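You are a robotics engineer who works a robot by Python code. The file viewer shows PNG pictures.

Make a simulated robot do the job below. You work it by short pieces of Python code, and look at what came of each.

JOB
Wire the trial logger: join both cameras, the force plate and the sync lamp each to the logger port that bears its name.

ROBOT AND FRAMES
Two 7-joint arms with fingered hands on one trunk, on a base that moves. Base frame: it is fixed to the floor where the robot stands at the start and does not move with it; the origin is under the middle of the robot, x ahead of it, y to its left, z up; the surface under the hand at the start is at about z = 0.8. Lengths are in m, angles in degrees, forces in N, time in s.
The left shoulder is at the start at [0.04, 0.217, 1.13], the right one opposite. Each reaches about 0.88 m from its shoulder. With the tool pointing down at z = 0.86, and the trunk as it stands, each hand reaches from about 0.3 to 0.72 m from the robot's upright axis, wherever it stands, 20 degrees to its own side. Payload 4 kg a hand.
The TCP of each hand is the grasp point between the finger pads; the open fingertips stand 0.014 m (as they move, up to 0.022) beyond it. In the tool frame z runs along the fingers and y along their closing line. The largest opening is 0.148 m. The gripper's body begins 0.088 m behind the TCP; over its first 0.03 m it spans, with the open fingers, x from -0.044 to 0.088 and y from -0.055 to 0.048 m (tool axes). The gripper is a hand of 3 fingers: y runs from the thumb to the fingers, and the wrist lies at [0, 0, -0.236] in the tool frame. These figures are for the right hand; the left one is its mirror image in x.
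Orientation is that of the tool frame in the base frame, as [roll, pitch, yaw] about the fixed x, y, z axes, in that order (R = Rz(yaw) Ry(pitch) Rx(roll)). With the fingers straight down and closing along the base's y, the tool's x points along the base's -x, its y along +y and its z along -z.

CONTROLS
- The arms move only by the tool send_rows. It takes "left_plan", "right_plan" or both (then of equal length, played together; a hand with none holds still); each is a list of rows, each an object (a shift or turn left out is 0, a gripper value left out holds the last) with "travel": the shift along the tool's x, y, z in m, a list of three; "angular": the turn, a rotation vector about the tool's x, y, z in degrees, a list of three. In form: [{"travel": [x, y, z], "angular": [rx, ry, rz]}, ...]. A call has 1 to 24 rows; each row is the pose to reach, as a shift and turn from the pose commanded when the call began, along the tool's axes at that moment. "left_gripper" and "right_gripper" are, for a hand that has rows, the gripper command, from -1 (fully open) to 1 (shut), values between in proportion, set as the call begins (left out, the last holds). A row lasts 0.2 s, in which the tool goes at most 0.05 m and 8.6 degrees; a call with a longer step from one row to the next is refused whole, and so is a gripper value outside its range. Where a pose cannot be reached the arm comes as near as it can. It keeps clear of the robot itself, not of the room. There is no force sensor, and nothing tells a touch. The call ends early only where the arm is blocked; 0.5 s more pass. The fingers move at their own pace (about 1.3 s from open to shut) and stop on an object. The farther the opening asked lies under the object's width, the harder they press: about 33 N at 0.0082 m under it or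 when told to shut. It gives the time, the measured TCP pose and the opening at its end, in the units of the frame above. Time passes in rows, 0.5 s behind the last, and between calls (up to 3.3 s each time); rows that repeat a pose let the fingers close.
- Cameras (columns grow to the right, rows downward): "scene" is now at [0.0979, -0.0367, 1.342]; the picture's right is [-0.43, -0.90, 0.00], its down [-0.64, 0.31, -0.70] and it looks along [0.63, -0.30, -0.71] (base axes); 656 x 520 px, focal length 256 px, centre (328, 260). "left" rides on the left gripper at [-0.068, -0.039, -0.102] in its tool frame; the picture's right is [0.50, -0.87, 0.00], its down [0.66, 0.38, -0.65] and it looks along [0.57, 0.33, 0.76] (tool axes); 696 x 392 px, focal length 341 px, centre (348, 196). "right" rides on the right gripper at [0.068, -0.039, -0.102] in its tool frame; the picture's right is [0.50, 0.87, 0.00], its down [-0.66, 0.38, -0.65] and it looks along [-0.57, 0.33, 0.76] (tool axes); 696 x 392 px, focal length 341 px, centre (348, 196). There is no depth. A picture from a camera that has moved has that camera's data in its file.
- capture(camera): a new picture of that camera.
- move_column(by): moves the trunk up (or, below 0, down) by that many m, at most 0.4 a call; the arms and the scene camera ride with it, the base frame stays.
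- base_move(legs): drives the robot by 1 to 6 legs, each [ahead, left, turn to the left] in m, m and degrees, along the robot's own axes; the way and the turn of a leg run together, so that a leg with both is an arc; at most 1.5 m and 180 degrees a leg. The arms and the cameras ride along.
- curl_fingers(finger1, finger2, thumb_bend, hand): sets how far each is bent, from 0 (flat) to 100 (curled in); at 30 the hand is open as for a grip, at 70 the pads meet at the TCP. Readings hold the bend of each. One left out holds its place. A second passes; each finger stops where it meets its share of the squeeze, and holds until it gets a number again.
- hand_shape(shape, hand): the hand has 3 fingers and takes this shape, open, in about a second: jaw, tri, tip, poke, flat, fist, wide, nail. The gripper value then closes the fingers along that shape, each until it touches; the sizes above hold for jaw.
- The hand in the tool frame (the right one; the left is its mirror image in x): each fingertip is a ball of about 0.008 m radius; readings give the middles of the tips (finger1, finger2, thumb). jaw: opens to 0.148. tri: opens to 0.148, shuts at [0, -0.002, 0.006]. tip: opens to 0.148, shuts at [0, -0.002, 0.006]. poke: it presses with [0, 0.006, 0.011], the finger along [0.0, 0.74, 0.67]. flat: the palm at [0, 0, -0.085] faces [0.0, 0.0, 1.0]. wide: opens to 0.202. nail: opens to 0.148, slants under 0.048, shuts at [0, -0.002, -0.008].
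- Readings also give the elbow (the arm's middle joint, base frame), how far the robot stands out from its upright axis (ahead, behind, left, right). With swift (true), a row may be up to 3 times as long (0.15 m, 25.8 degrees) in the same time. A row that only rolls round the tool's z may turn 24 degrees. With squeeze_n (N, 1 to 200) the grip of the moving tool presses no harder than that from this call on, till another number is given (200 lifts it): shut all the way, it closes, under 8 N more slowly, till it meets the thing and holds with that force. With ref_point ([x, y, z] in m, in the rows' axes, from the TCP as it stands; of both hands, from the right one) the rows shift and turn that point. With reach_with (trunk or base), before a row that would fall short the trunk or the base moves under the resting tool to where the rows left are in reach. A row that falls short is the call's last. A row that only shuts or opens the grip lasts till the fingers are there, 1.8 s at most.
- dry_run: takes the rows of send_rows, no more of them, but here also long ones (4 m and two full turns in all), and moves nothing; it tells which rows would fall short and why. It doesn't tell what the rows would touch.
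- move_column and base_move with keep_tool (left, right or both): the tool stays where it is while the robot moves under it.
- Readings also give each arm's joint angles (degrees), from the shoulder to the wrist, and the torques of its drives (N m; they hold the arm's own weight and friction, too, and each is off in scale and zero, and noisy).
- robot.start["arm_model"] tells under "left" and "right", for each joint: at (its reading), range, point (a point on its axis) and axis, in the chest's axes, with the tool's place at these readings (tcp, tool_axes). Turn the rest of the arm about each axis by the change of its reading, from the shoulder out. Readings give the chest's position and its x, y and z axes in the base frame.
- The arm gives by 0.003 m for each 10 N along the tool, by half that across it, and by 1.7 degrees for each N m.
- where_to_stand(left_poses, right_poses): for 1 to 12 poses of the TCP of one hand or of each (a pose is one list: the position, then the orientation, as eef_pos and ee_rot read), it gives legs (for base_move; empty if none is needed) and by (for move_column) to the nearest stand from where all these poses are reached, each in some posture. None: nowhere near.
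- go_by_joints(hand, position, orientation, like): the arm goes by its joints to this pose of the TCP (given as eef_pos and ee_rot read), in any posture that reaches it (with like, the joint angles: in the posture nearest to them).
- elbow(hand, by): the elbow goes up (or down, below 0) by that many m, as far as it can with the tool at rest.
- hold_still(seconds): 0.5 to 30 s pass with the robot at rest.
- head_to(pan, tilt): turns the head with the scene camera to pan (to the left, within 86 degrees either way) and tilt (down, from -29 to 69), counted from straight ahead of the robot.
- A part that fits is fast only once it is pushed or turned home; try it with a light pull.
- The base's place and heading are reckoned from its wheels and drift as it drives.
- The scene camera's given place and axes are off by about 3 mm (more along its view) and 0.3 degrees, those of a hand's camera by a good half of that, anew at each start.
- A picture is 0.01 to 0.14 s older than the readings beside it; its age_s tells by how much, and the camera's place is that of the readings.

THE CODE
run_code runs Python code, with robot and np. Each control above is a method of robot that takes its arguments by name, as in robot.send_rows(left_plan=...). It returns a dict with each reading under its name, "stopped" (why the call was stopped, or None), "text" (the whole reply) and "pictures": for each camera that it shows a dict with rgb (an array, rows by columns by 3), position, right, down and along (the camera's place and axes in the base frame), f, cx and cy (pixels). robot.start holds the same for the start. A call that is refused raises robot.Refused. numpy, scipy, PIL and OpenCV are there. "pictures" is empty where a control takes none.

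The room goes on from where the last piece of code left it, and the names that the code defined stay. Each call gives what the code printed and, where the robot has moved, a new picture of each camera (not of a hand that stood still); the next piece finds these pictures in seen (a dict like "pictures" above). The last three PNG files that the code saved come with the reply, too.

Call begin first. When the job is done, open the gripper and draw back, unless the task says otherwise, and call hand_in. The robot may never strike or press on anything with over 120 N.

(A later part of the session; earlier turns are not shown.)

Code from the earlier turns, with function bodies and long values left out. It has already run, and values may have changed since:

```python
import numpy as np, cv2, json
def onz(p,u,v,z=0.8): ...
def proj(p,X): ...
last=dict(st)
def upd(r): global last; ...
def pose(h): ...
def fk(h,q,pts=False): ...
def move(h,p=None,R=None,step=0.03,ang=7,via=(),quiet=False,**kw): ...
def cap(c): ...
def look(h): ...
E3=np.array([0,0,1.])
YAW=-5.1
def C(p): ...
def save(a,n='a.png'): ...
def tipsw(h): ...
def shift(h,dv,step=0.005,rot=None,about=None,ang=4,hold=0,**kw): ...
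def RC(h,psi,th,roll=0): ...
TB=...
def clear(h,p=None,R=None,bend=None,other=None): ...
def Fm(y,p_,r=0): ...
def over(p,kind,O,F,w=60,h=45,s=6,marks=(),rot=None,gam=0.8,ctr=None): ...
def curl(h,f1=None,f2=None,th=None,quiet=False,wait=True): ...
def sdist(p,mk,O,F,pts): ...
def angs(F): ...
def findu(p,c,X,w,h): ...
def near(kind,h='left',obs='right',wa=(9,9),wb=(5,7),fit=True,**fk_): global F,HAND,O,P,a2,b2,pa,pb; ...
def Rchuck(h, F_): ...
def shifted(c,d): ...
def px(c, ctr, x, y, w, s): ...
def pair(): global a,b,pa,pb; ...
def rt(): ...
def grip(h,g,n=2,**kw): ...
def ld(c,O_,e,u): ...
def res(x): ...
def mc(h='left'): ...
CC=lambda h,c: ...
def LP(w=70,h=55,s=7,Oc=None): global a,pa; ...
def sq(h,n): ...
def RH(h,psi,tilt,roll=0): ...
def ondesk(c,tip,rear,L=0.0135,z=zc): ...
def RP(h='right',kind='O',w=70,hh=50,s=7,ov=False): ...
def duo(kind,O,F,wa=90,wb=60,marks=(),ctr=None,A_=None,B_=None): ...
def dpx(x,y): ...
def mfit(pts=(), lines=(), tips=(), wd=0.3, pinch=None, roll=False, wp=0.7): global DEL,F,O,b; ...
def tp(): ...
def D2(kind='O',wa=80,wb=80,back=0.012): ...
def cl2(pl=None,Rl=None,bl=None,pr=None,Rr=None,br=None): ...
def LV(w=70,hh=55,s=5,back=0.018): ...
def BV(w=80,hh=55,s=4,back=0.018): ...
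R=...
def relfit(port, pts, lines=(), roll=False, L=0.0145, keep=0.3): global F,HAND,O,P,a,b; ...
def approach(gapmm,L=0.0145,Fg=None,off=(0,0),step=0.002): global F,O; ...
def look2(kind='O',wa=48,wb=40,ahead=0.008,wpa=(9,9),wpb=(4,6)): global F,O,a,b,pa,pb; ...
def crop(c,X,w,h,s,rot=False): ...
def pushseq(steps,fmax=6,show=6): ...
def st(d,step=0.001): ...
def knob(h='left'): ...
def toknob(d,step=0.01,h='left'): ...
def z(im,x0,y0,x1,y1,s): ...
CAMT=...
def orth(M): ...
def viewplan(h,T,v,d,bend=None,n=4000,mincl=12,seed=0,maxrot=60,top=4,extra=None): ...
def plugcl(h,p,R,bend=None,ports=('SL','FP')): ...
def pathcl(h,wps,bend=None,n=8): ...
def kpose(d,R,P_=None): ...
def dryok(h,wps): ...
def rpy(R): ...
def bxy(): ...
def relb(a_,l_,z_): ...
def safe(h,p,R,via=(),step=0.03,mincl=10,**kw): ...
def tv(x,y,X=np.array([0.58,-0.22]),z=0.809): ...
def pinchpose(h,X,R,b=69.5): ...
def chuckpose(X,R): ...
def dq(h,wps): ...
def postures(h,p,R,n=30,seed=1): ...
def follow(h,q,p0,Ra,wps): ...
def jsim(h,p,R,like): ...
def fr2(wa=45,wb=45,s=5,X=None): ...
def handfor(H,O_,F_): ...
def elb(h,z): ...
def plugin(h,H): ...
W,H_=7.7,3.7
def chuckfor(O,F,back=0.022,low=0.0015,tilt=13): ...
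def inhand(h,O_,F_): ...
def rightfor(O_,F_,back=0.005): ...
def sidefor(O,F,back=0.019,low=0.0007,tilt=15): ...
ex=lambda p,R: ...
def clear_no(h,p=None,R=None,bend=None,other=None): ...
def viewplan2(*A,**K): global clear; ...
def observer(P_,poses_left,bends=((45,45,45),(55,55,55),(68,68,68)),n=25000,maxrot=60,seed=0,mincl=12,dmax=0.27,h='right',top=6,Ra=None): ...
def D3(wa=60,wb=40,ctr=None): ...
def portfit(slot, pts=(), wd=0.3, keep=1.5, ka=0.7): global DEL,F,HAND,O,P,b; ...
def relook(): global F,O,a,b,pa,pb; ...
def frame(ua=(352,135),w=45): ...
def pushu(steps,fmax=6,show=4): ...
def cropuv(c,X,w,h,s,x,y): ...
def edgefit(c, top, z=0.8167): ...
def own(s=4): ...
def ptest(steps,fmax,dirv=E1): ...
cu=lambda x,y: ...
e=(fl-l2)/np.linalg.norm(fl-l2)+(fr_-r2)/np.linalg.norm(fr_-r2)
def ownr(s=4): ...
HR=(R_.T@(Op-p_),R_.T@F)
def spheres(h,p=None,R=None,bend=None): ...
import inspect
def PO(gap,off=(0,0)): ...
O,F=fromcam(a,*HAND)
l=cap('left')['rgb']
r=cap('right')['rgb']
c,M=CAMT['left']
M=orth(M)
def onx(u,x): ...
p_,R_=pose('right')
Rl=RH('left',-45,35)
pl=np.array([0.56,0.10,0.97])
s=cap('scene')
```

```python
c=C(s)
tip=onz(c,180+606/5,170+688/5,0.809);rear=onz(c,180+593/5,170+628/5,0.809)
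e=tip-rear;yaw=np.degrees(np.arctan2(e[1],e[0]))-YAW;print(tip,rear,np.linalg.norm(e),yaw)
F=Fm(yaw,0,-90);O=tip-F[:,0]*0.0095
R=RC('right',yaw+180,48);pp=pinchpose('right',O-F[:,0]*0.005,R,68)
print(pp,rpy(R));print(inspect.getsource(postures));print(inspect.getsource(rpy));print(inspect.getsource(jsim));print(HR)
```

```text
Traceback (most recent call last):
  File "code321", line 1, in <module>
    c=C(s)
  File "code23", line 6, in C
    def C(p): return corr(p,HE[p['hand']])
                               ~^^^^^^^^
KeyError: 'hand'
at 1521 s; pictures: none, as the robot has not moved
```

```python
c=s
tip=onz(c,180+606/5,170+688/5,0.809);rear=onz(c,180+593/5,170+628/5,0.809)
e=tip-rear;yaw=np.degrees(np.arctan2(e[1],e[0]))-YAW;print(tip,rear,np.linalg.norm(e),yaw)
F=Fm(yaw,0,-90);O=tip-F[:,0]*0.0095
R=RC('right',yaw+180,48);pp=pinchpose('right',O-F[:,0]*0.005,R,68)
print(pp,rpy(R)); print(HR)
```

```text
[ 0.5263 -0.0186  0.809 ] [ 0.5658 -0.0123  0.809 ] 0.039970017140160255 -165.8583977471018
[ 0.54   -0.0164  0.8173] [np.float64(-131.99999999999997), np.float64(-1.2722218725854067e-14), np.float64(-80.95839774710181)]
(array([0.0003, 0.0085, 0.0033]), array([[-0.0062,  0.0035,  1.    ],
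       [ 0.6691,  0.7431,  0.0015],
       [-0.7431,  0.6691, -0.0069]]))
at 1521 s; pictures: none, as the robot has not moved
```

```python
Oh=relb(0.55,0,0.89);Fh=Fm(-72,0,0)
ph,Rh=handfor(HR,Oh,Fh);print(Oh,ph,np.round(rpy(Rh)))
pre=pp+np.array([-0.02,-0.02,0.12])
for q,m,el in postures('right',pre,R):
    print(np.round(q),round(m),np.round(el,2),'| pick',follow('right',q,pre,R,[(pp,R)])[1:],'| roll',(lambda r:(np.round(r[0]),r[1:]))(follow('right',q,pre,R,[(pp,R),(pp+[0,0,0.07],R),(ph,Rh)])))
print(last['right_joint angles'])
```

```text
[ 0.5647 -0.0886  0.89  ] [ 0.5557 -0.0873  0.8897] [168. -90.  73.]
[ 112.    6. -116.  124. -159.   87.   92.] 5 [ 0.38 -0.3   1.24] | pick (np.float64(0.01), 0, np.float64(1.213)) | roll (array([  68.,   41., -100.,  101., -110.,  -23.,  -81.]), (np.float64(2.09), 0, np.float64(0.783)))
[  93.   12.  -97.  124.   78. -110.  -44.] 20 [ 0.4  -0.34  1.13] | pick (np.float64(0.0), 23, np.float64(0.95)) | roll (array([  68.,   41., -100.,  101., -110.,  -23.,  -81.]), (np.float64(0.0), 20, np.float64(0.935)))
[ 61.   6. -62. 124. 140. 150.   2.] 14 [ 0.36 -0.3   0.94] | pick (np.float64(0.0), 18, np.float64(0.817)) | roll (array([ 62.,  42., -91., 101.,  47.,  17.,  99.]), (np.float64(0.0), 18, np.float64(0.817)))
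[74.0, 46.5, -88.6, 92.3, -140.7, -30.5, -71.1]
at 1521 s; pictures: none, as the robot has not moved
```

```python
Rl=RH('left',-65,25);pl=np.array([0.57,0.16,0.98])
print(safe('left',pl,Rl,step=0.02));print(last['left_elbow'])
curl('right',60,60,45,quiet=True)
pre2=np.array([0.52,-0.12,1.0])
q1,c=jsim('right',pre2,R,[93,12,-97,124,78,-110,-44])
```

```text
left at [0.5708 0.1608 0.9792] err mm [ 0.8  0.8 -0.8] deg [-0.  -0.2 -0.2] q [38.5, 24.8, 17.6, 101.3, 134.1, -135.9, -166.1]
True
[0.319, 0.313, 0.8716]
target q [ 101.   27.  -92.  131.   84. -105.  -54.] 0.0 min clear {'desk': 127, 'L1': 93, 'other': 222, 'MChead': 164} elbow z 1.041
at 1528 s; pictures: scene, right, left
```

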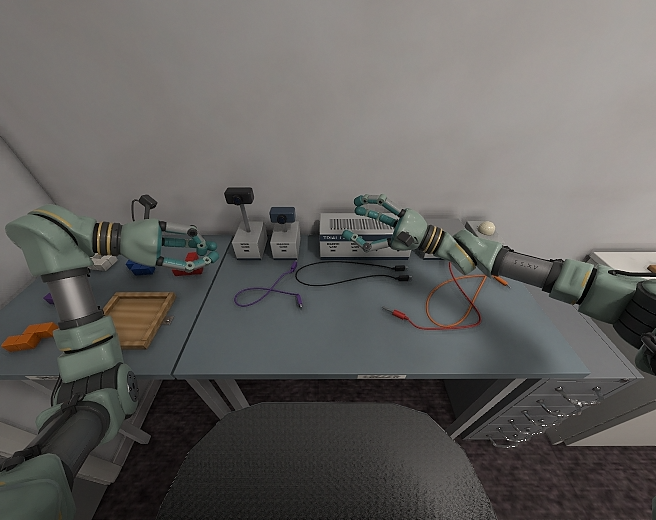

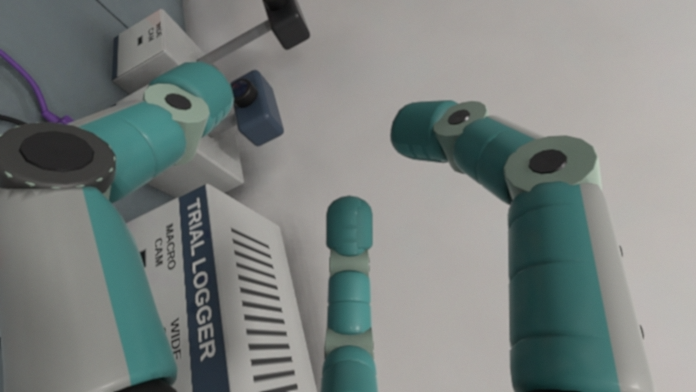

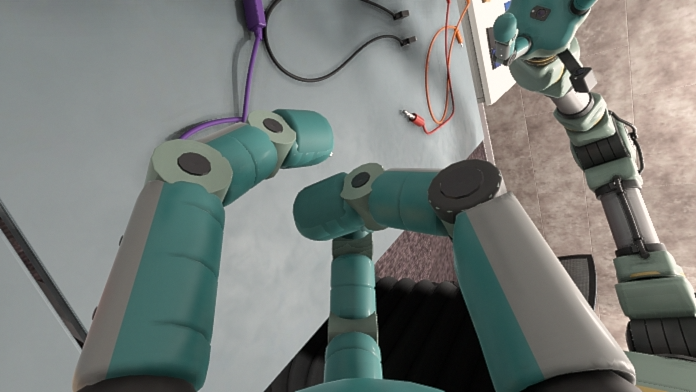

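```python
QL=[70.9,46.4,-97.5,102.4,23.8,18.1,-144.1]
Rl=RH('left',-65,15);pl=np.array([0.55,0.06,0.98])
q1,c=jsim('left',pl,Rl,QL)
q0=np.array(last['left_joint angles'])
for t in np.linspace(0,1,6):
    p_,R_,J_=fk('left',q0+(q1-q0)*t,True);print(np.round(p_,2),np.round(J_[3],2),np.round(J_[5],2),np.round(R_[:,2],2))
```

```text
target q [ 62.  64. -67. 113. -64.  30. -55.] 0.0 min clear {'desk': 154, 'WChead': 23, 'other': 159} elbow z 0.871
[0.57 0.16 0.98] [0.32 0.31 0.87] [0.5  0.36 1.08] [ 0.31 -0.85 -0.42]
[0.66 0.18 1.01] [0.33 0.35 0.91] [0.51 0.32 1.12] [ 0.67 -0.57 -0.47]
[0.73 0.22 1.09] [0.33 0.38 0.94] [0.51 0.28 1.13] [ 0.95 -0.26 -0.18]
[0.72 0.18 1.18] [0.32 0.41 0.98] [0.5  0.25 1.11] [ 0.91 -0.3   0.27]
[0.64 0.09 1.15] [0.3  0.44 1.01] [0.49 0.25 1.08] [ 0.63 -0.71  0.31]
[0.55 0.06 0.98] [0.28 0.47 1.03] [0.47 0.27 1.04] [ 0.33 -0.91 -0.26]
at 1528 s; pictures: none, as the robot has not moved
```

```python
for pl,Rl,lk in [((0.55,0.03,1.0),RH('left',-30,17),[62,47.7,-87.2,122.9,7.1,-59.3,-74.6]),((0.54,0.0,1.0),RH('left',-45,17),[62,47.7,-87.2,122.9,30,-30,-120]),((0.55,0.0,1.0),RH('left',-45,35),[89.1,67.1,-89.1,124.1,83.9,-43.0,-148.2]),((0.54,0.06,1.0),RH('left',-50,35),[89.1,67.1,-89.1,124.1,83.9,-43.0,-148.2])]:
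    q1,c=jsim('left',pl,Rl,lk)
```

```text
target q [ 67.  54. -72. 140.  37. -68. -94.] 0.0 min clear {'desk': 159, 'WChead': 100, 'other': 134, 'MChead': 129} elbow z 0.871
target q [  78.   57.  -84.  133.   35.  -42. -107.] 0.0 min clear {'desk': 159, 'WChead': 93, 'other': 109, 'MChead': 121} elbow z 0.871
target q [  84.   51.  -77.  127.   77.  -62. -124.] 0.0 min clear {'desk': 159, 'WChead': 118, 'other': 108, 'MChead': 145} elbow z 0.871
target q [  63.   56.  -48.  126.   95.  -70. -146.] 0.0 min clear {'desk': 159, 'WChead': 129, 'other': 172} elbow z 0.871
at 1528 s; pictures: none, as the robot has not moved
```

```python
def gj(h,p,R,like,mincl=30):
    q1,c=jsim(h,p,R,like)
    if min(c.values())<mincl: print('NOT CLEAR');return False
    r=upd(robot.go_by_joints(hand=h,position=[float(v) for v in p],orientation=[float(v) for v in rpy(R)],like=[float(v) for v in q1]));print(h,pose(h)[0],last[h+'_joint angles'],last[h+'_elbow'],r.get('stopped'));return True
gj('left',(0.58,0.12,1.0),RH('left',-35,20),[67,54,-72,135,37,-60,-94])
gj('right',pre2,R,[93,12,-97,124,78,-110,-44])
s=cap('scene');save(s['rgb'])
```

```text
target q [  82.   71.  -86.  128.   46.  -33. -119.] 0.0 min clear {'desk': 159, 'WChead': 83, 'other': 207} elbow z 0.871
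left [0.579  0.1201 0.9992] [79.1, 71.5, -82.9, 128.7, 47.1, -34.0, -120.5] [0.2499, 0.493, 1.089] None
target q [ 101.   27.  -92.  131.   84. -105.  -54.] 0.0 min clear {'desk': 126, 'L1': 93, 'other': 172, 'MChead': 164} elbow z 1.04
right [ 0.5215 -0.1202  1.0001] [102.9, 26.6, -94.0, 131.5, 83.8, -103.5, -53.4] [0.3561, -0.4263, 1.1867] None
at 1538 s; pictures: scene, right, left, a.png
```

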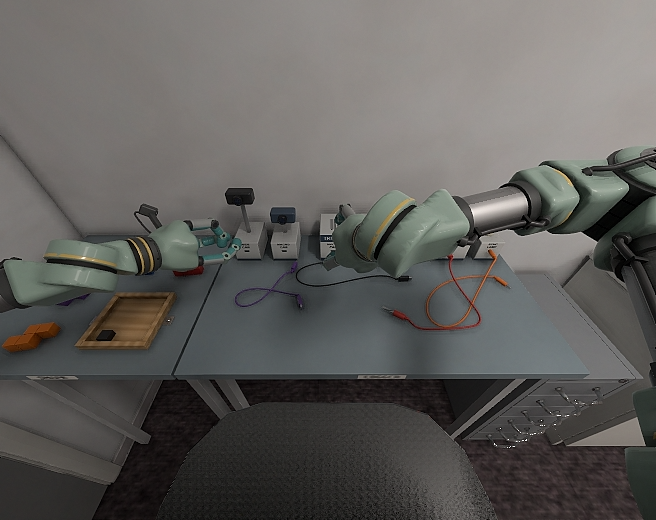

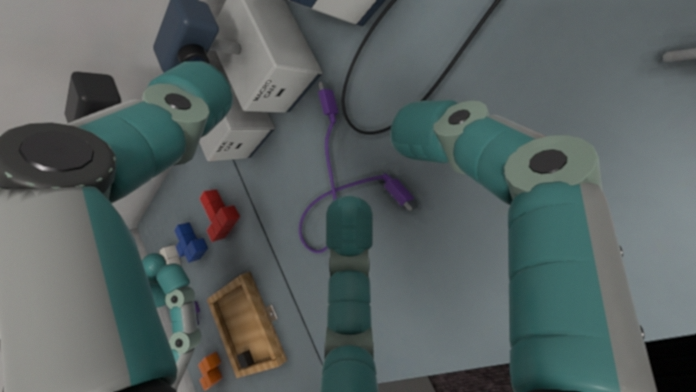

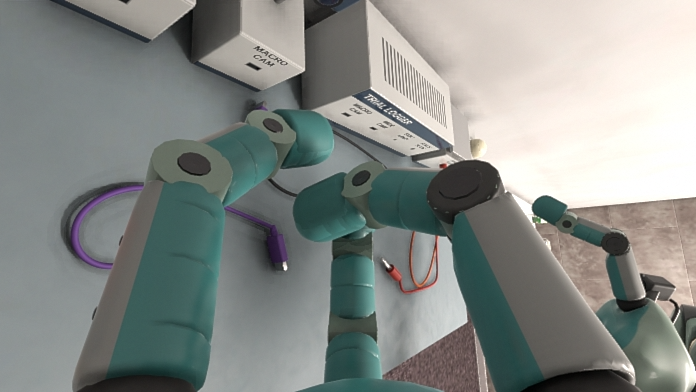

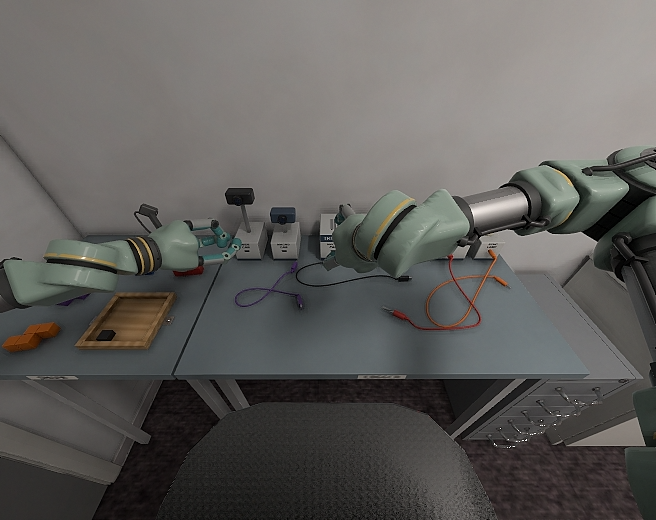

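```python
sq('right',14)
curl('right',62,62,20)
print(safe('right',pp+[0,0,0.028],R,via=[(pp+[-0.005,-0.01,0.08],R)],step=0.02,mincl=8))
cr=C(look('right'));print(proj(cr,O))
UV=np.round(proj(cr,O-F[:,0]*0.012)).astype(int)
def zoom(c,uv,w=50,s=8,g=1.3): return np.clip(cv2.resize(c['rgb'][uv[1]-w:uv[1]+w,uv[0]-w:uv[0]+w],None,fx=s,fy=s,interpolation=cv2.INTER_CUBIC)*g,0,255).astype(np.uint8)
def unz(uv,pts,w=50,s=8): return [(uv[0]-w+(x+0.5)/s-0.5,uv[1]-w+(y+0.5)/s-0.5) for x,y in pts]
save(zoom(cr,UV))
```

```text
bend [62.0, 62.0, 32.0] tips [[19.4, 11.1, 5.7], [-19.9, 10.8, 5.8], [0.3, -91.1, 2.0]]
right at [ 0.539  -0.016   0.8454] err mm [-1.   0.4  0.1] deg [-0.1 -0.1  0.2] q [83.5, 8.3, -104.2, 114.8, 61.8, -103.8, -46.7]
True
[401.9684 170.6965]
at 1546 s; pictures: scene, right, a.png
```

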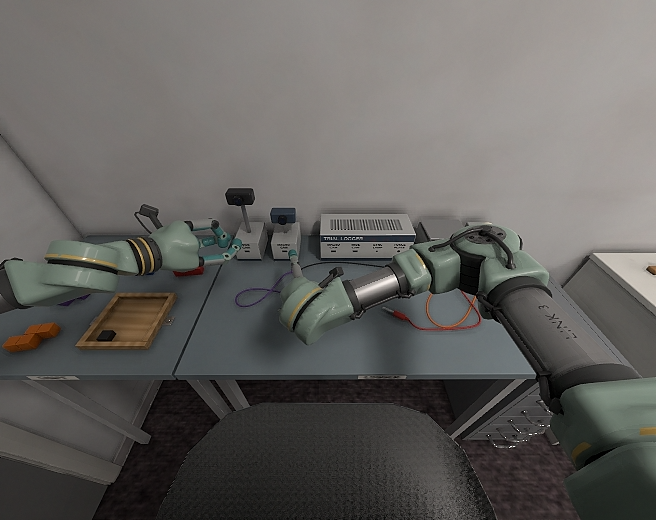

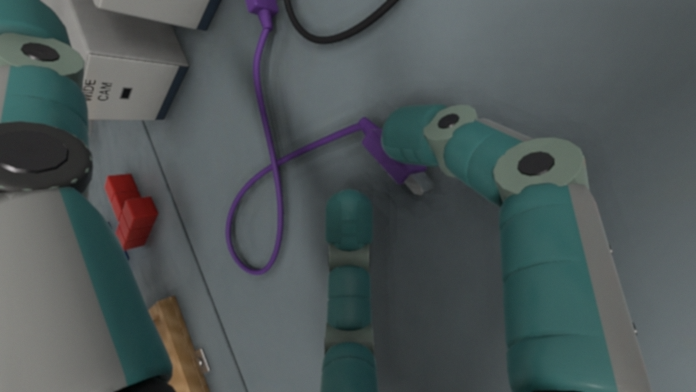

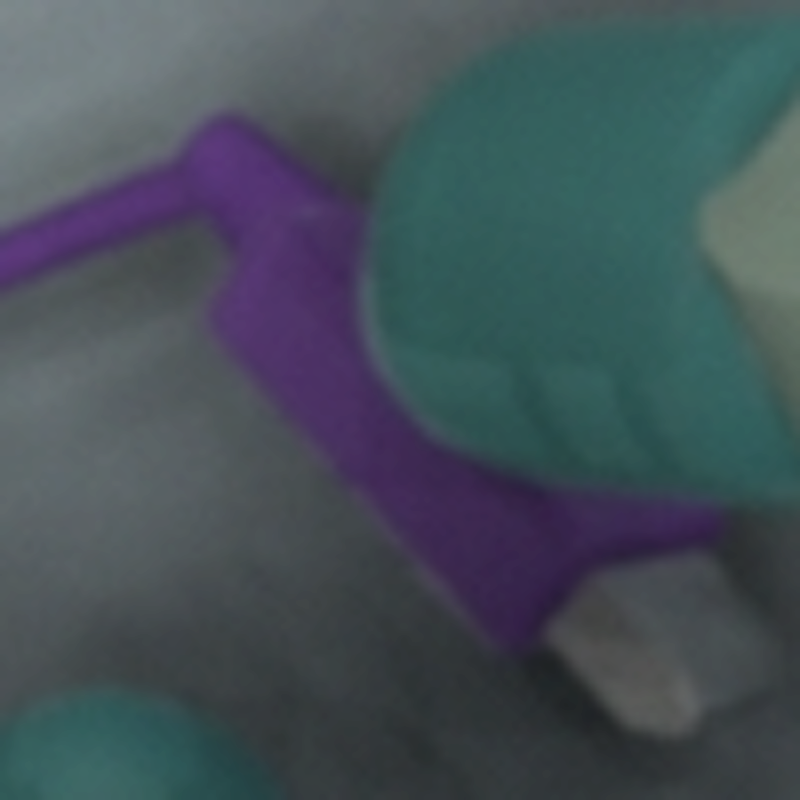

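```python
zm=zoom
def zoom(p,uv,w,h,s,gam=1.0):
    u,v=int(round(uv[0])),int(round(uv[1]));im=cv2.copyMakeBorder(p['rgb'],300,300,300,300,cv2.BORDER_CONSTANT,value=(128,128,128))
    im=cv2.resize(im[v-h+300:v+h+300,u-w+300:u+w+300],(2*w*s,2*h*s),interpolation=cv2.INTER_CUBIC)
    return np.clip(255*(im/255.)**gam,0,255).astype(np.uint8)
shift('right',[0,0,-0.014],step=0.007)
cr=C(look('right'));UV=np.round(proj(cr,O-F[:,0]*0.012)).astype(int)
save(np.hstack([zm(cr,UV,g=1.8),over(cr,'U',O,F,w=50,h=50,s=8,rot=False,ctr=O-F[:,0]*0.012)]))
```

```text
at 1548 s; pictures: scene, right, a.png
```

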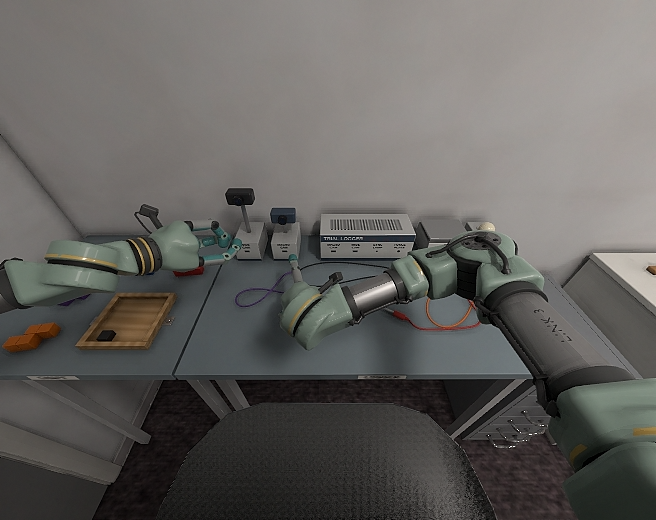

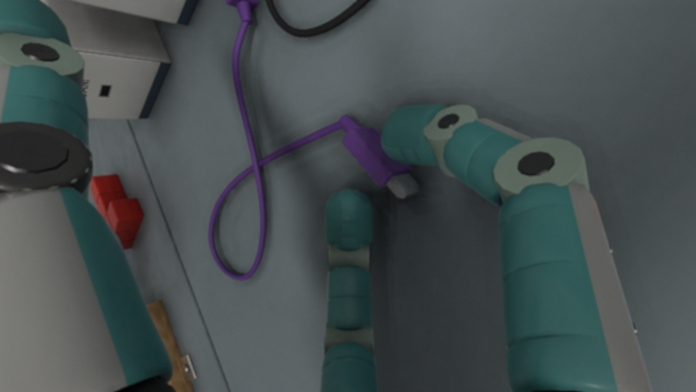

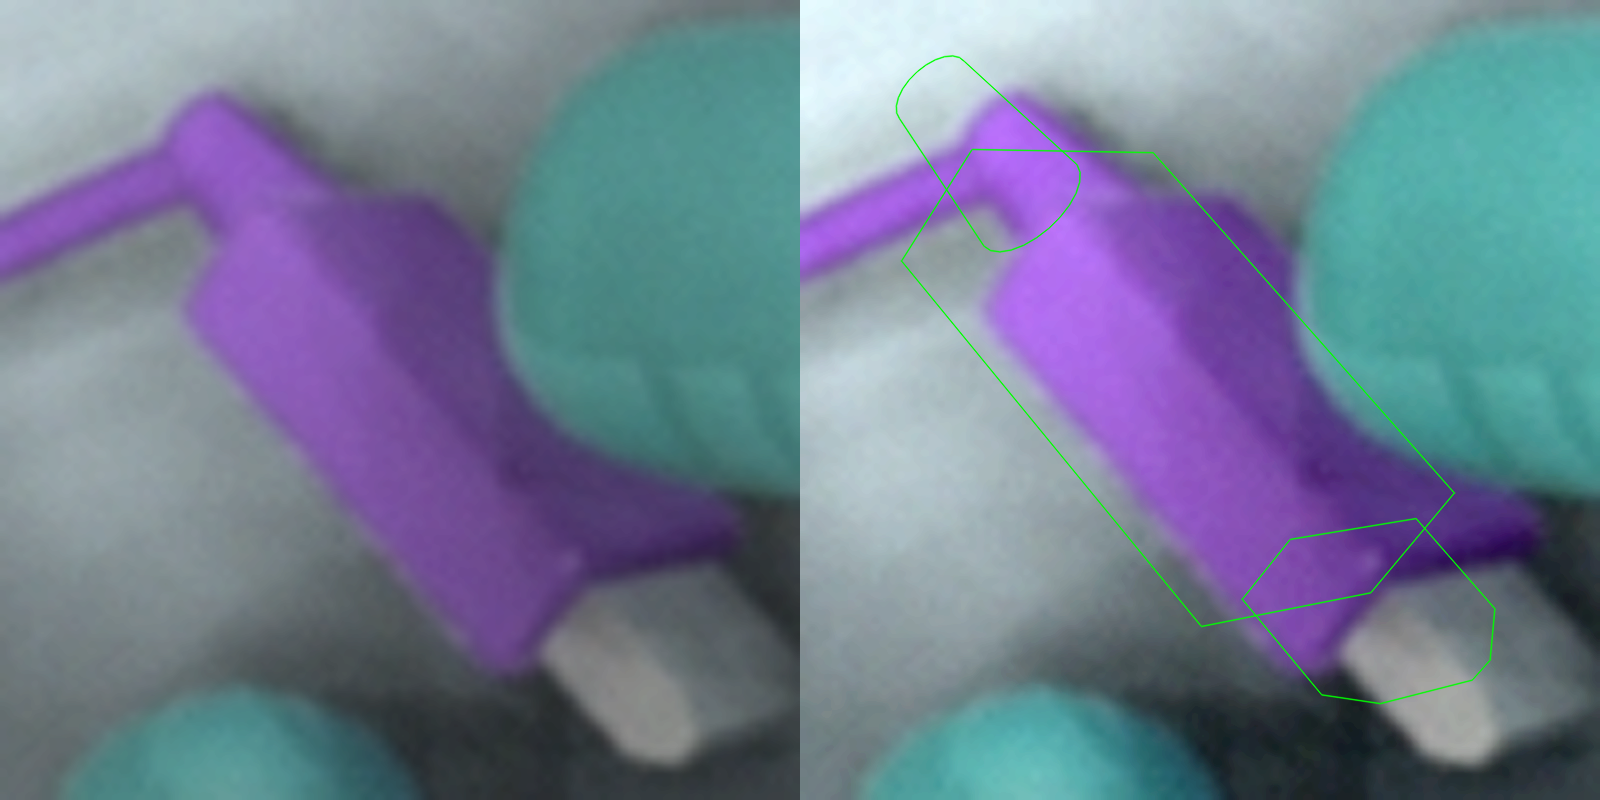

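```python
O,F=edgefit(cr,unz(UV,[(495,680),(582,560),(185,312),(272,200)]));print(O,angs(F))
R=RC('right',angs(F)[0]+180,48);pp=pinchpose('right',O-F[:,0]*0.005+E3*0.001,R,68)
curl('right',65,65)
move('right',pp+[0,0,0.012],R,step=0.005)
print(clear('right',pp,R))
move('right',pp,R,step=0.004)
cr=C(look('right'));UV=np.round(proj(cr,O-F[:,0]*0.012)).astype(int)
print(np.round((tipsw('right')-O)@F*1e3,1))
save(over(cr,'U',O,F,w=60,h=50,s=8,rot=False,ctr=O-F[:,0]*0.008,marks=list(tipsw('right'))))
```

```text
len 27.1 width 8.3
[ 0.5304 -0.0202  0.809 ] [-165.6084   -0.      -90.    ]
bend [65.0, 65.0, 29.0] tips [[15.1, 9.0, 6.3], [-14.7, 9.2, 5.6], [-0.5, -99.2, -3.3]]
right at [ 0.5371 -0.0209  0.8301] err mm [ 2.4 -1.4 -0.2] deg [-0.1 -0.  -0.1] q [81.7, 8.9, -105.4, 115.1, 59.4, -103.7, -46.2]
{'desk': -5, 'MC': 107, 'other': 128}
right at [ 0.5345 -0.0194  0.8173] err mm [-0.2  0.1 -1. ] deg [ 0.3  0.4 -0.1] q [80.3, 8.5, -106.0, 114.3, 57.9, -102.8, -46.1]
[[ -1.7   0.2  12.4]
 [ -1.9  -0.6 -16.4]
 [-67.3 -85.6  -1.6]]
at 1552 s; pictures: scene, right, a.png
```

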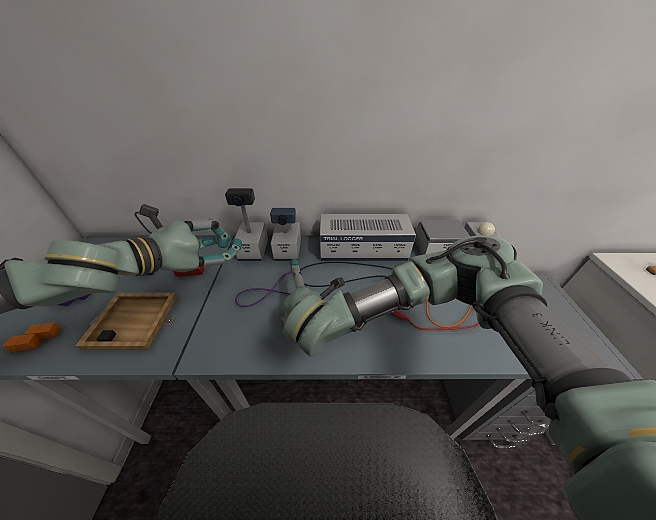

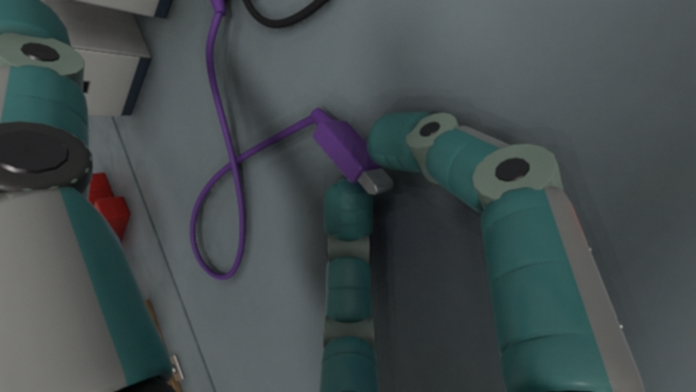

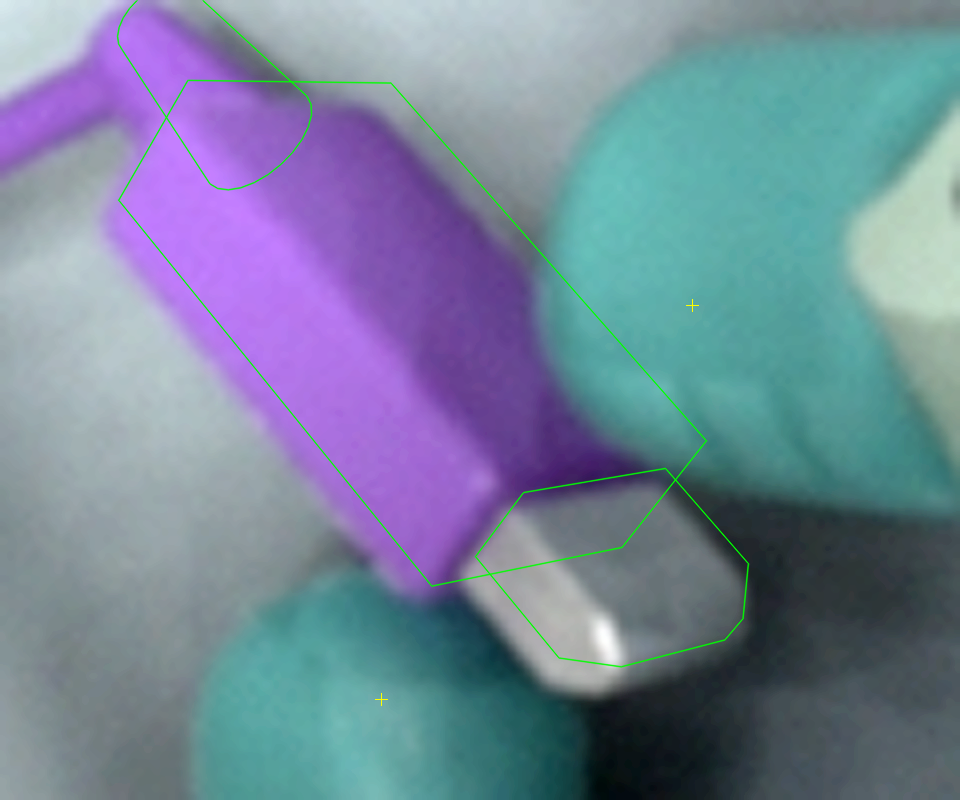

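```python
shift('right',-F[:,0]*0.0015+F[:,2]*0.0008,step=0.002)
ims=[]
for n in (67,68.3,69.5):
    curl('right',n,n);ims.append(ownr(3))
shift('right',[0,0,0.02],step=0.004);ims.append(ownr(3))
save(np.hstack(ims))
```

```text
bend [66.0, 68.0, 29.0] tips [[13.5, 5.8, 7.0], [-9.5, 6.4, 5.7], [-0.5, -99.2, -3.3]]
bend [66.0, 68.0, 29.0] tips [[13.6, 8.1, 6.2], [-8.8, 7.9, 6.0], [-0.5, -99.2, -3.3]]
bend [67.0, 68.0, 29.0] tips [[13.1, 6.8, 6.9], [-9.9, 7.5, 5.6], [-0.5, -99.2, -3.3]]
at 1561 s; pictures: scene, right, a.png
```

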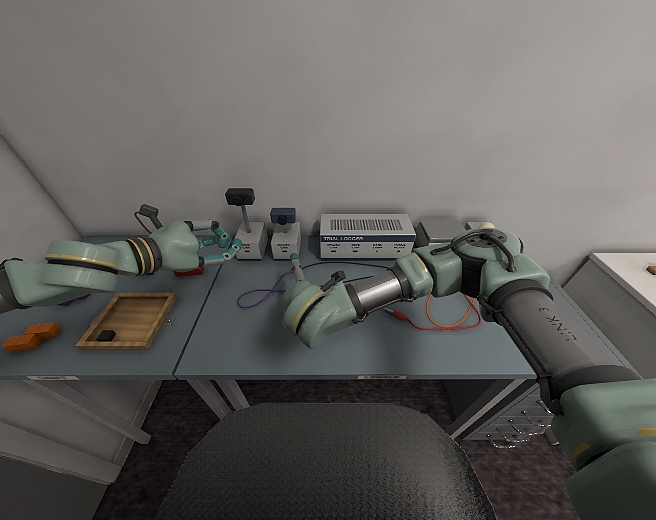

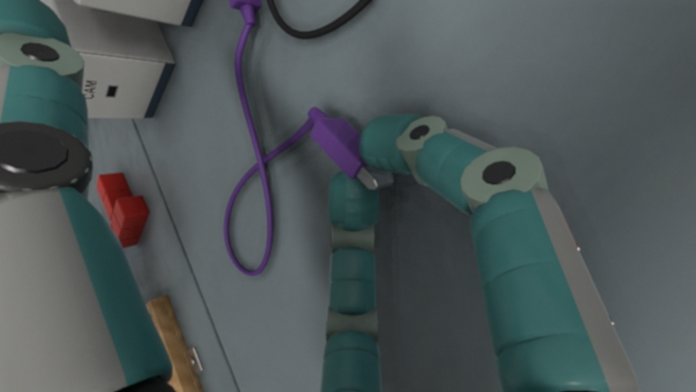

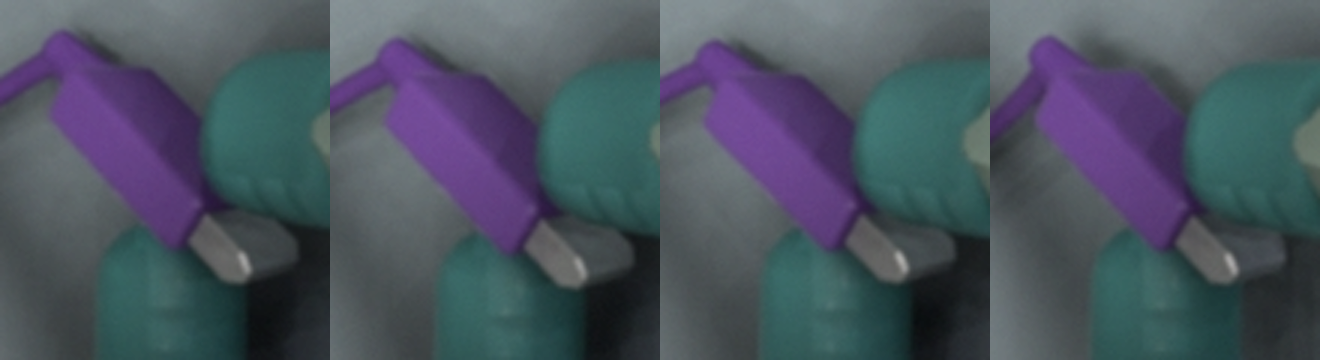

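```python
p_,R_=pose('right')
wps=[(p_+[0,0,0.05],R_),(ph,Rh)]
print(pathcl('right',wps),dq('right',wps))
move('right',ph,Rh,via=wps[:1],step=0.012,ang=5)
print(last['right_elbow']);save(ownr(4))
```

```text
{'desk': 25, 'MC': 115, 'other': 77, 'MChead': 118, 'L1': 126} ok
right at [ 0.554  -0.0884  0.8892] err mm [-1.7 -1.1 -0.5] deg [-0.  -0.1  0. ] q [85.3, 36.2, -126.2, 102.6, -82.8, -43.0, -87.8]
[0.3261, -0.4845, 1.0647]
at 1568 s; pictures: scene, right, a.png
```

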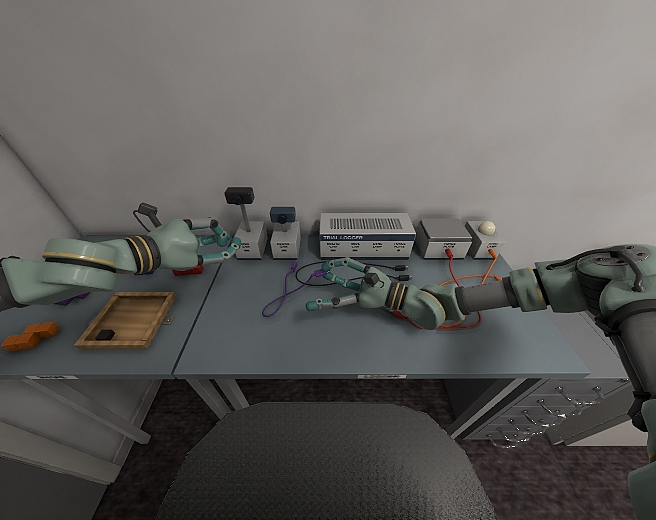

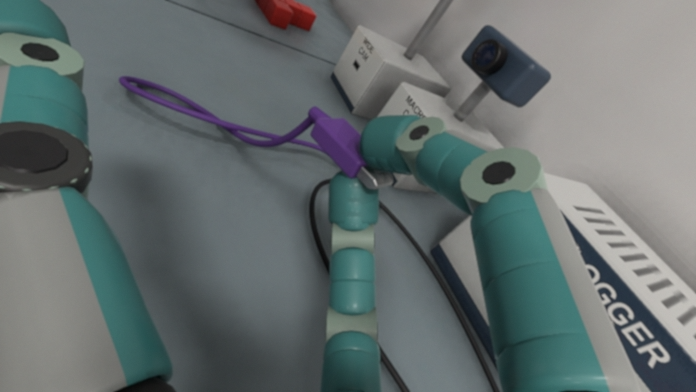

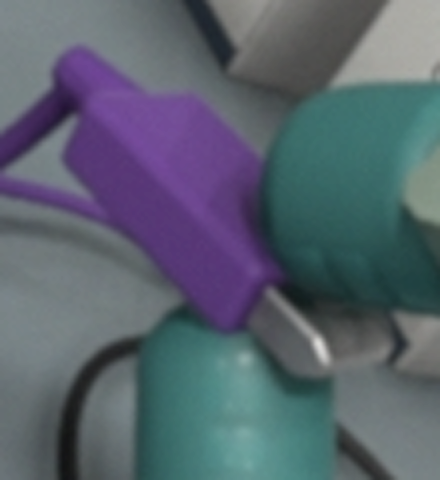

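```python
curl('left',60,60,92)
O,F=plugin('right',HR)
pl,Rl=sidefor(O,F,back=0.017,low=0.001,tilt=12)
w1=(pl-F[:,0]*0.06+E3*0.05,Rl);w2=(pl-F[:,0]*0.04,Rl)
print(pathcl('left',[w1,w2]),cl2(pl=pl,Rl=Rl,bl=(65,65,92)),dq('left',[w1,w2,(pl,Rl)]))
print(follow('left',np.array(last['left_joint angles']),*pose('left'),[w1,w2]))
```

```text
bend [60.0, 60.0, 93.0] tips [[-22.2, 12.3, 5.3], [23.3, 13.1, 5.3], [0.2, 22.3, -24.4]]
{'desk': 70, 'WChead': 107, 'other': 33, 'MChead': 137} (np.float64(1.5), 23, 23) ok
(array([ 48.6114,  46.8963, -58.8487, 102.9416, -69.4475,  34.2928, -66.4546]), np.float64(0.0), 20, np.float64(0.942))
at 1571 s; pictures: scene, right, left
```

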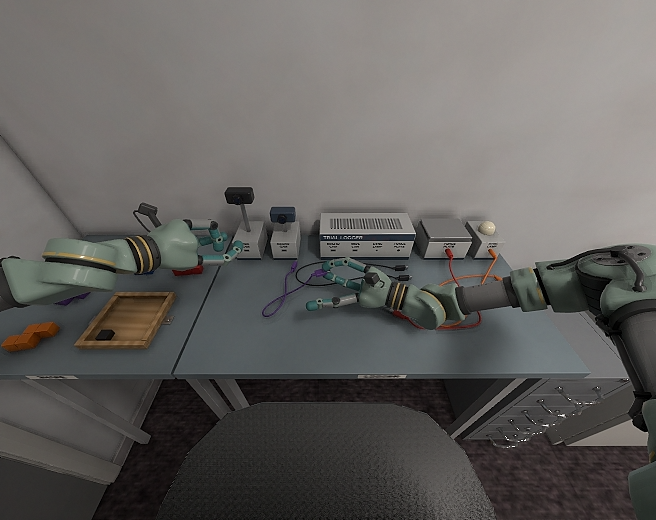

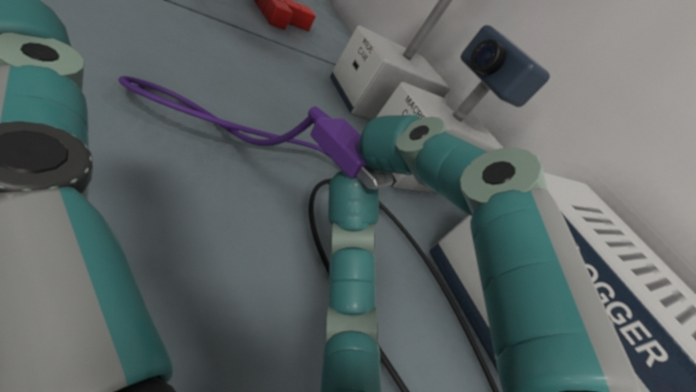

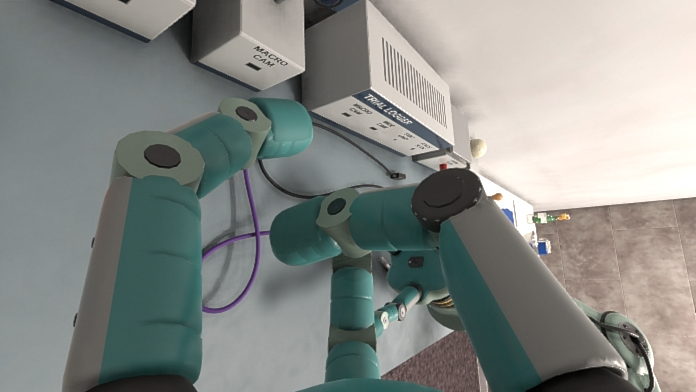

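```python
move('left',*w1,step=0.02,ang=5);print(last['left_elbow'])
if last['left_elbow'][2]<0.95: elb('left',1.01)
move('left',*w2,step=0.012);print(last['left_elbow'])
DEL=np.zeros(3)
pair();O,F=plugin('right',HR);D2('U',wa=60,wb=60,back=0.014)
```

```text
left at [ 0.5467 -0.0079  0.9534] err mm [-0.1 -0.8  2.5] deg [-0.   0.1 -0.4] q [99.8, 51.7, -124.2, 108.5, 31.6, 25.3, -142.8]
[0.3444, 0.4179, 1.1337]
left at [ 0.5518 -0.027   0.9002] err mm [ 0.6 -0.4 -0.7] deg [-0.2 -0.1 -0. ] q [85.6, 49.2, -114.3, 103.9, 28.0, 22.7, -144.9]
[0.3564, 0.4066, 1.0786]
at 1575 s; pictures: scene, left, a.png
```

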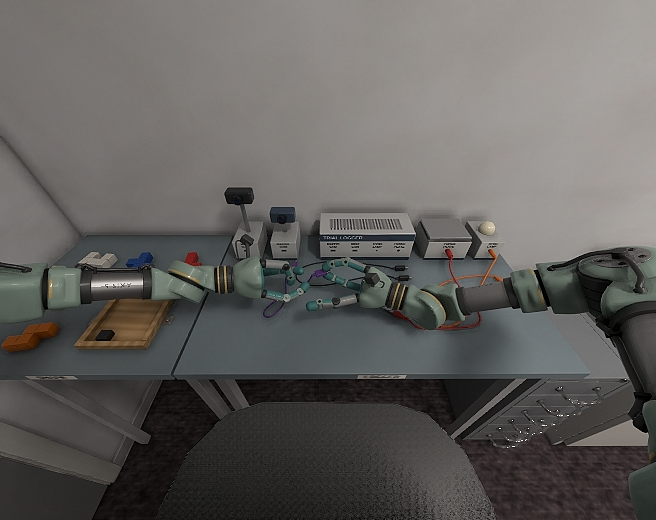

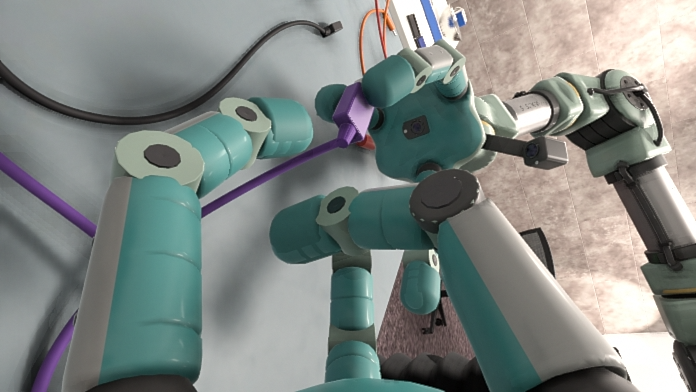

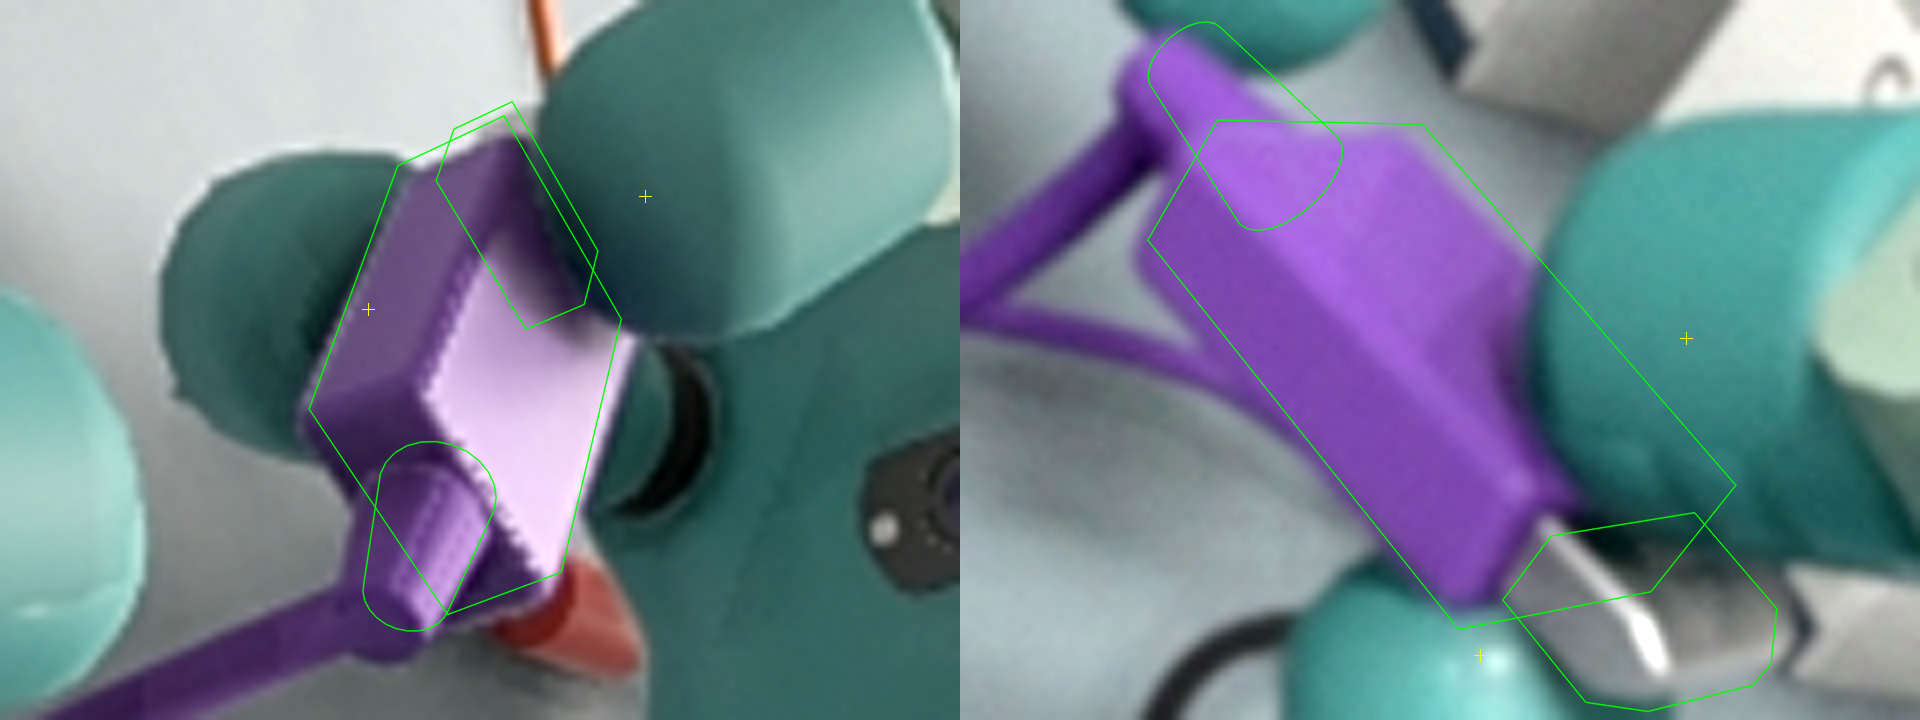

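```python
mfit(pts=[(422,388,(-27.7,W,H_)),(550,595,(-27.7,-W,H_)),(297,418,(-27.7,W,-H_)),(415,165,(-.3,W,-H_)),(522,135,(-.3,W,H_)),(640,335,(-.3,-W,H_)),(1460,608,(-.3,-W,-H_)),(1525,495,(-.3,-W,H_)),(1132,260,(-27.7,-W,-H_)),(1215,150,(-27.7,-W,H_),0.5),(1400,135,(-27.7,W,H_))],tips=[(645,205),(335,305)],roll=True,wd=0.3)
print('dip',onx((336,206),-0.010),'tip',last['left_fingertips'][2])
HR2=inhand('right',O,F)
pl,Rl=sidefor(O,F,back=0.017,low=0.001,tilt=12)
print('relief end in tool',np.round(Rl.T@(O-F[:,0]*0.038-pl)*1e3,1))
D2('U',wa=60,wb=60,back=0.014)
```

```text
d [1.1 3.6 0.9] dO [-0.3  3.2  2.2] ypr [-72.5   4.1   1.5] res [-0.7 -0.4 -0.9 -0.   1.2  0.6  1.   0.8  0.2 -0.5 -1.  -0.2 -0.2  0.4  0.6  0.1  0.7 -0.5 -1.3 -0.7 -0.2  0.2 -0.5 -0.8  1.2  0.2]
right tips [[-3.3, 2.7, 9.8], [-3.3, 2.0, -11.4], [-66.5, -83.4, 4.7]] 
left tips [[-58.2, 24.1, -1.9], [-58.2, -21.4, -1.7], [-90.6, 1.7, -3.1]]
Traceback (most recent call last):
  File "code335", line 2, in <module>
    print('dip',onx((336,206),-0.010),'tip',last['left_fingertips'][2])
                ~~~^^^^^^^^^^^^^^^^^^
  File "code319", line 3, in onx
    d=M@np.array([(u[0]-348)/341,(u[1]-196)/341,1]);return np.round((c+d*(x-c[0])/d[0])*1e3,1)
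                                                                            ~^^^
KeyError: 0
at 1575 s; pictures: none, as the robot has not moved
```

```python
def onx(u,x):
    c_,M_=CAMT['left'];d=orth(M_)@np.array([(u[0]-348)/341,(u[1]-196)/341,1]);return np.round((c_+d*(x-c_[0])/d[0])*1e3,1)
print('dip',onx((336,206),-0.010),'tip',last['left_fingertips'][2])
HR2=inhand('right',O,F)
pl,Rl=sidefor(O,F,back=0.017,low=0.001,tilt=12)
print('relief end in tool',np.round(Rl.T@(O-F[:,0]*0.038-pl)*1e3,1))
D2('U',wa=60,wb=60,back=0.014)
```

```text
dip [-10.   -1.3 -26.1] tip [0.0, 0.0229, -0.0255]
relief end in tool [  0.   12.6 -14.7]
at 1575 s; pictures: a.png
```

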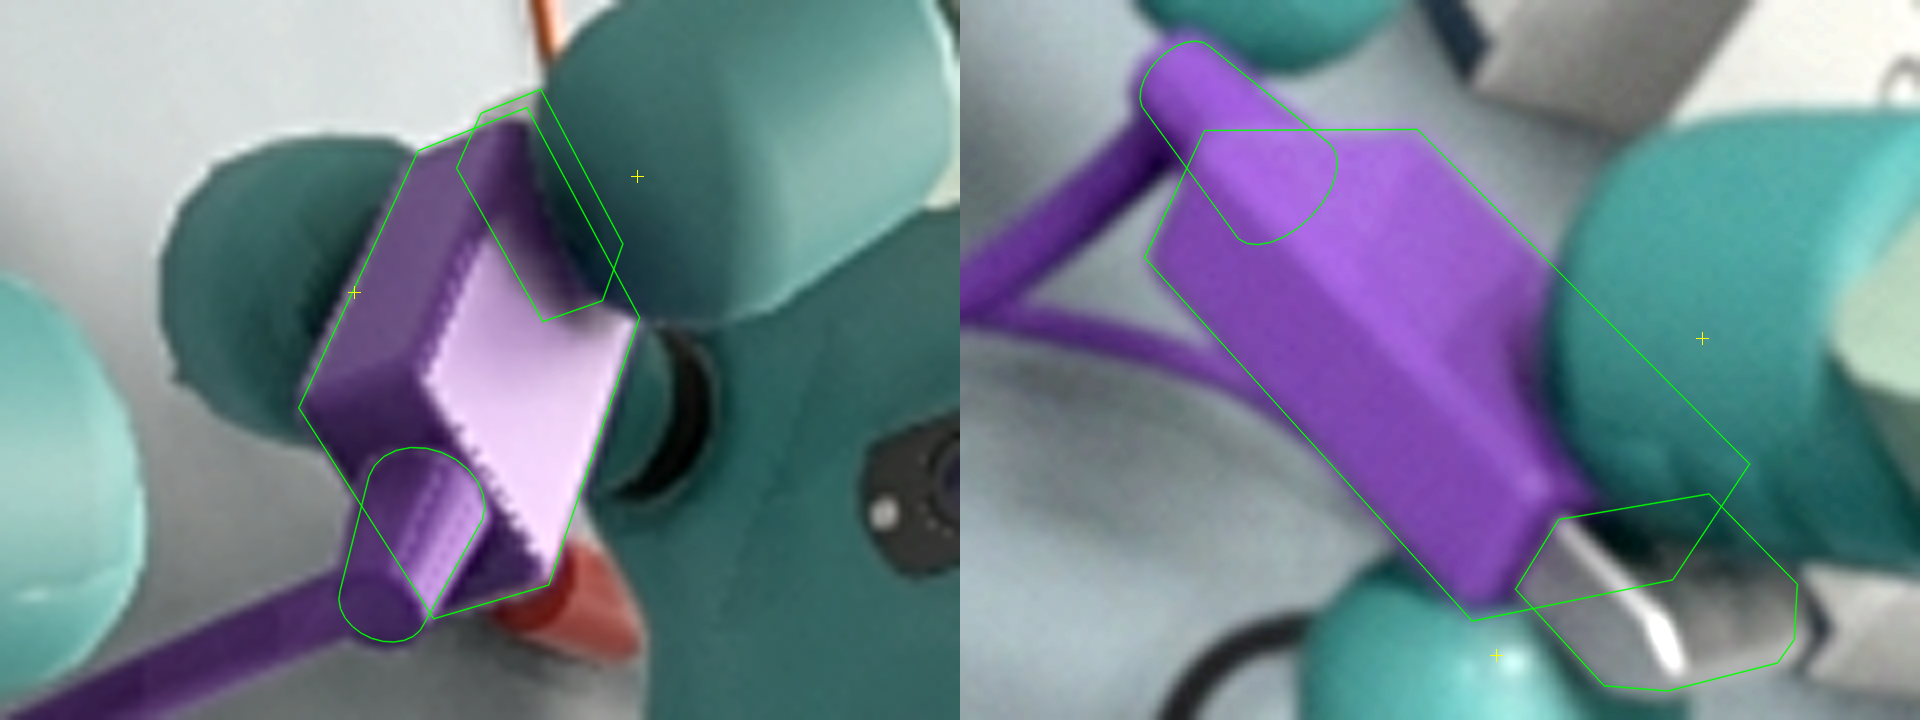

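```python
print(cl2(pl=pl,Rl=Rl,bl=(62,62,92)))
move('left',pl-F[:,0]*0.008,Rl,step=0.006)
curl('left',62,62)
pair();O,F=plugin('right',HR2);tp();D2('U',wa=80,wb=80,back=0.018)
```

```text
(np.float64(4.9), 11, 23)
left at [ 0.5562 -0.0574  0.8994] err mm [-0.3  0.1 -0.4] deg [0.2 0.1 0.2] q [78.6, 46.0, -106.4, 102.0, 29.6, 21.1, -148.9]
bend [62.0, 62.0, 94.0] tips [[-19.9, 12.7, 7.0], [20.7, 11.0, 6.4], [0.5, 23.5, -25.0]]
right tips [[-3.3, 2.7, 9.8], [-3.3, 2.0, -11.4], [-66.5, -83.4, 4.7]] 
left tips [[-25.1, 20.0, -5.6], [-25.1, -20.6, -3.8], [-58.6, -0.6, -9.3]]
at 1580 s; pictures: scene, left, a.png
```

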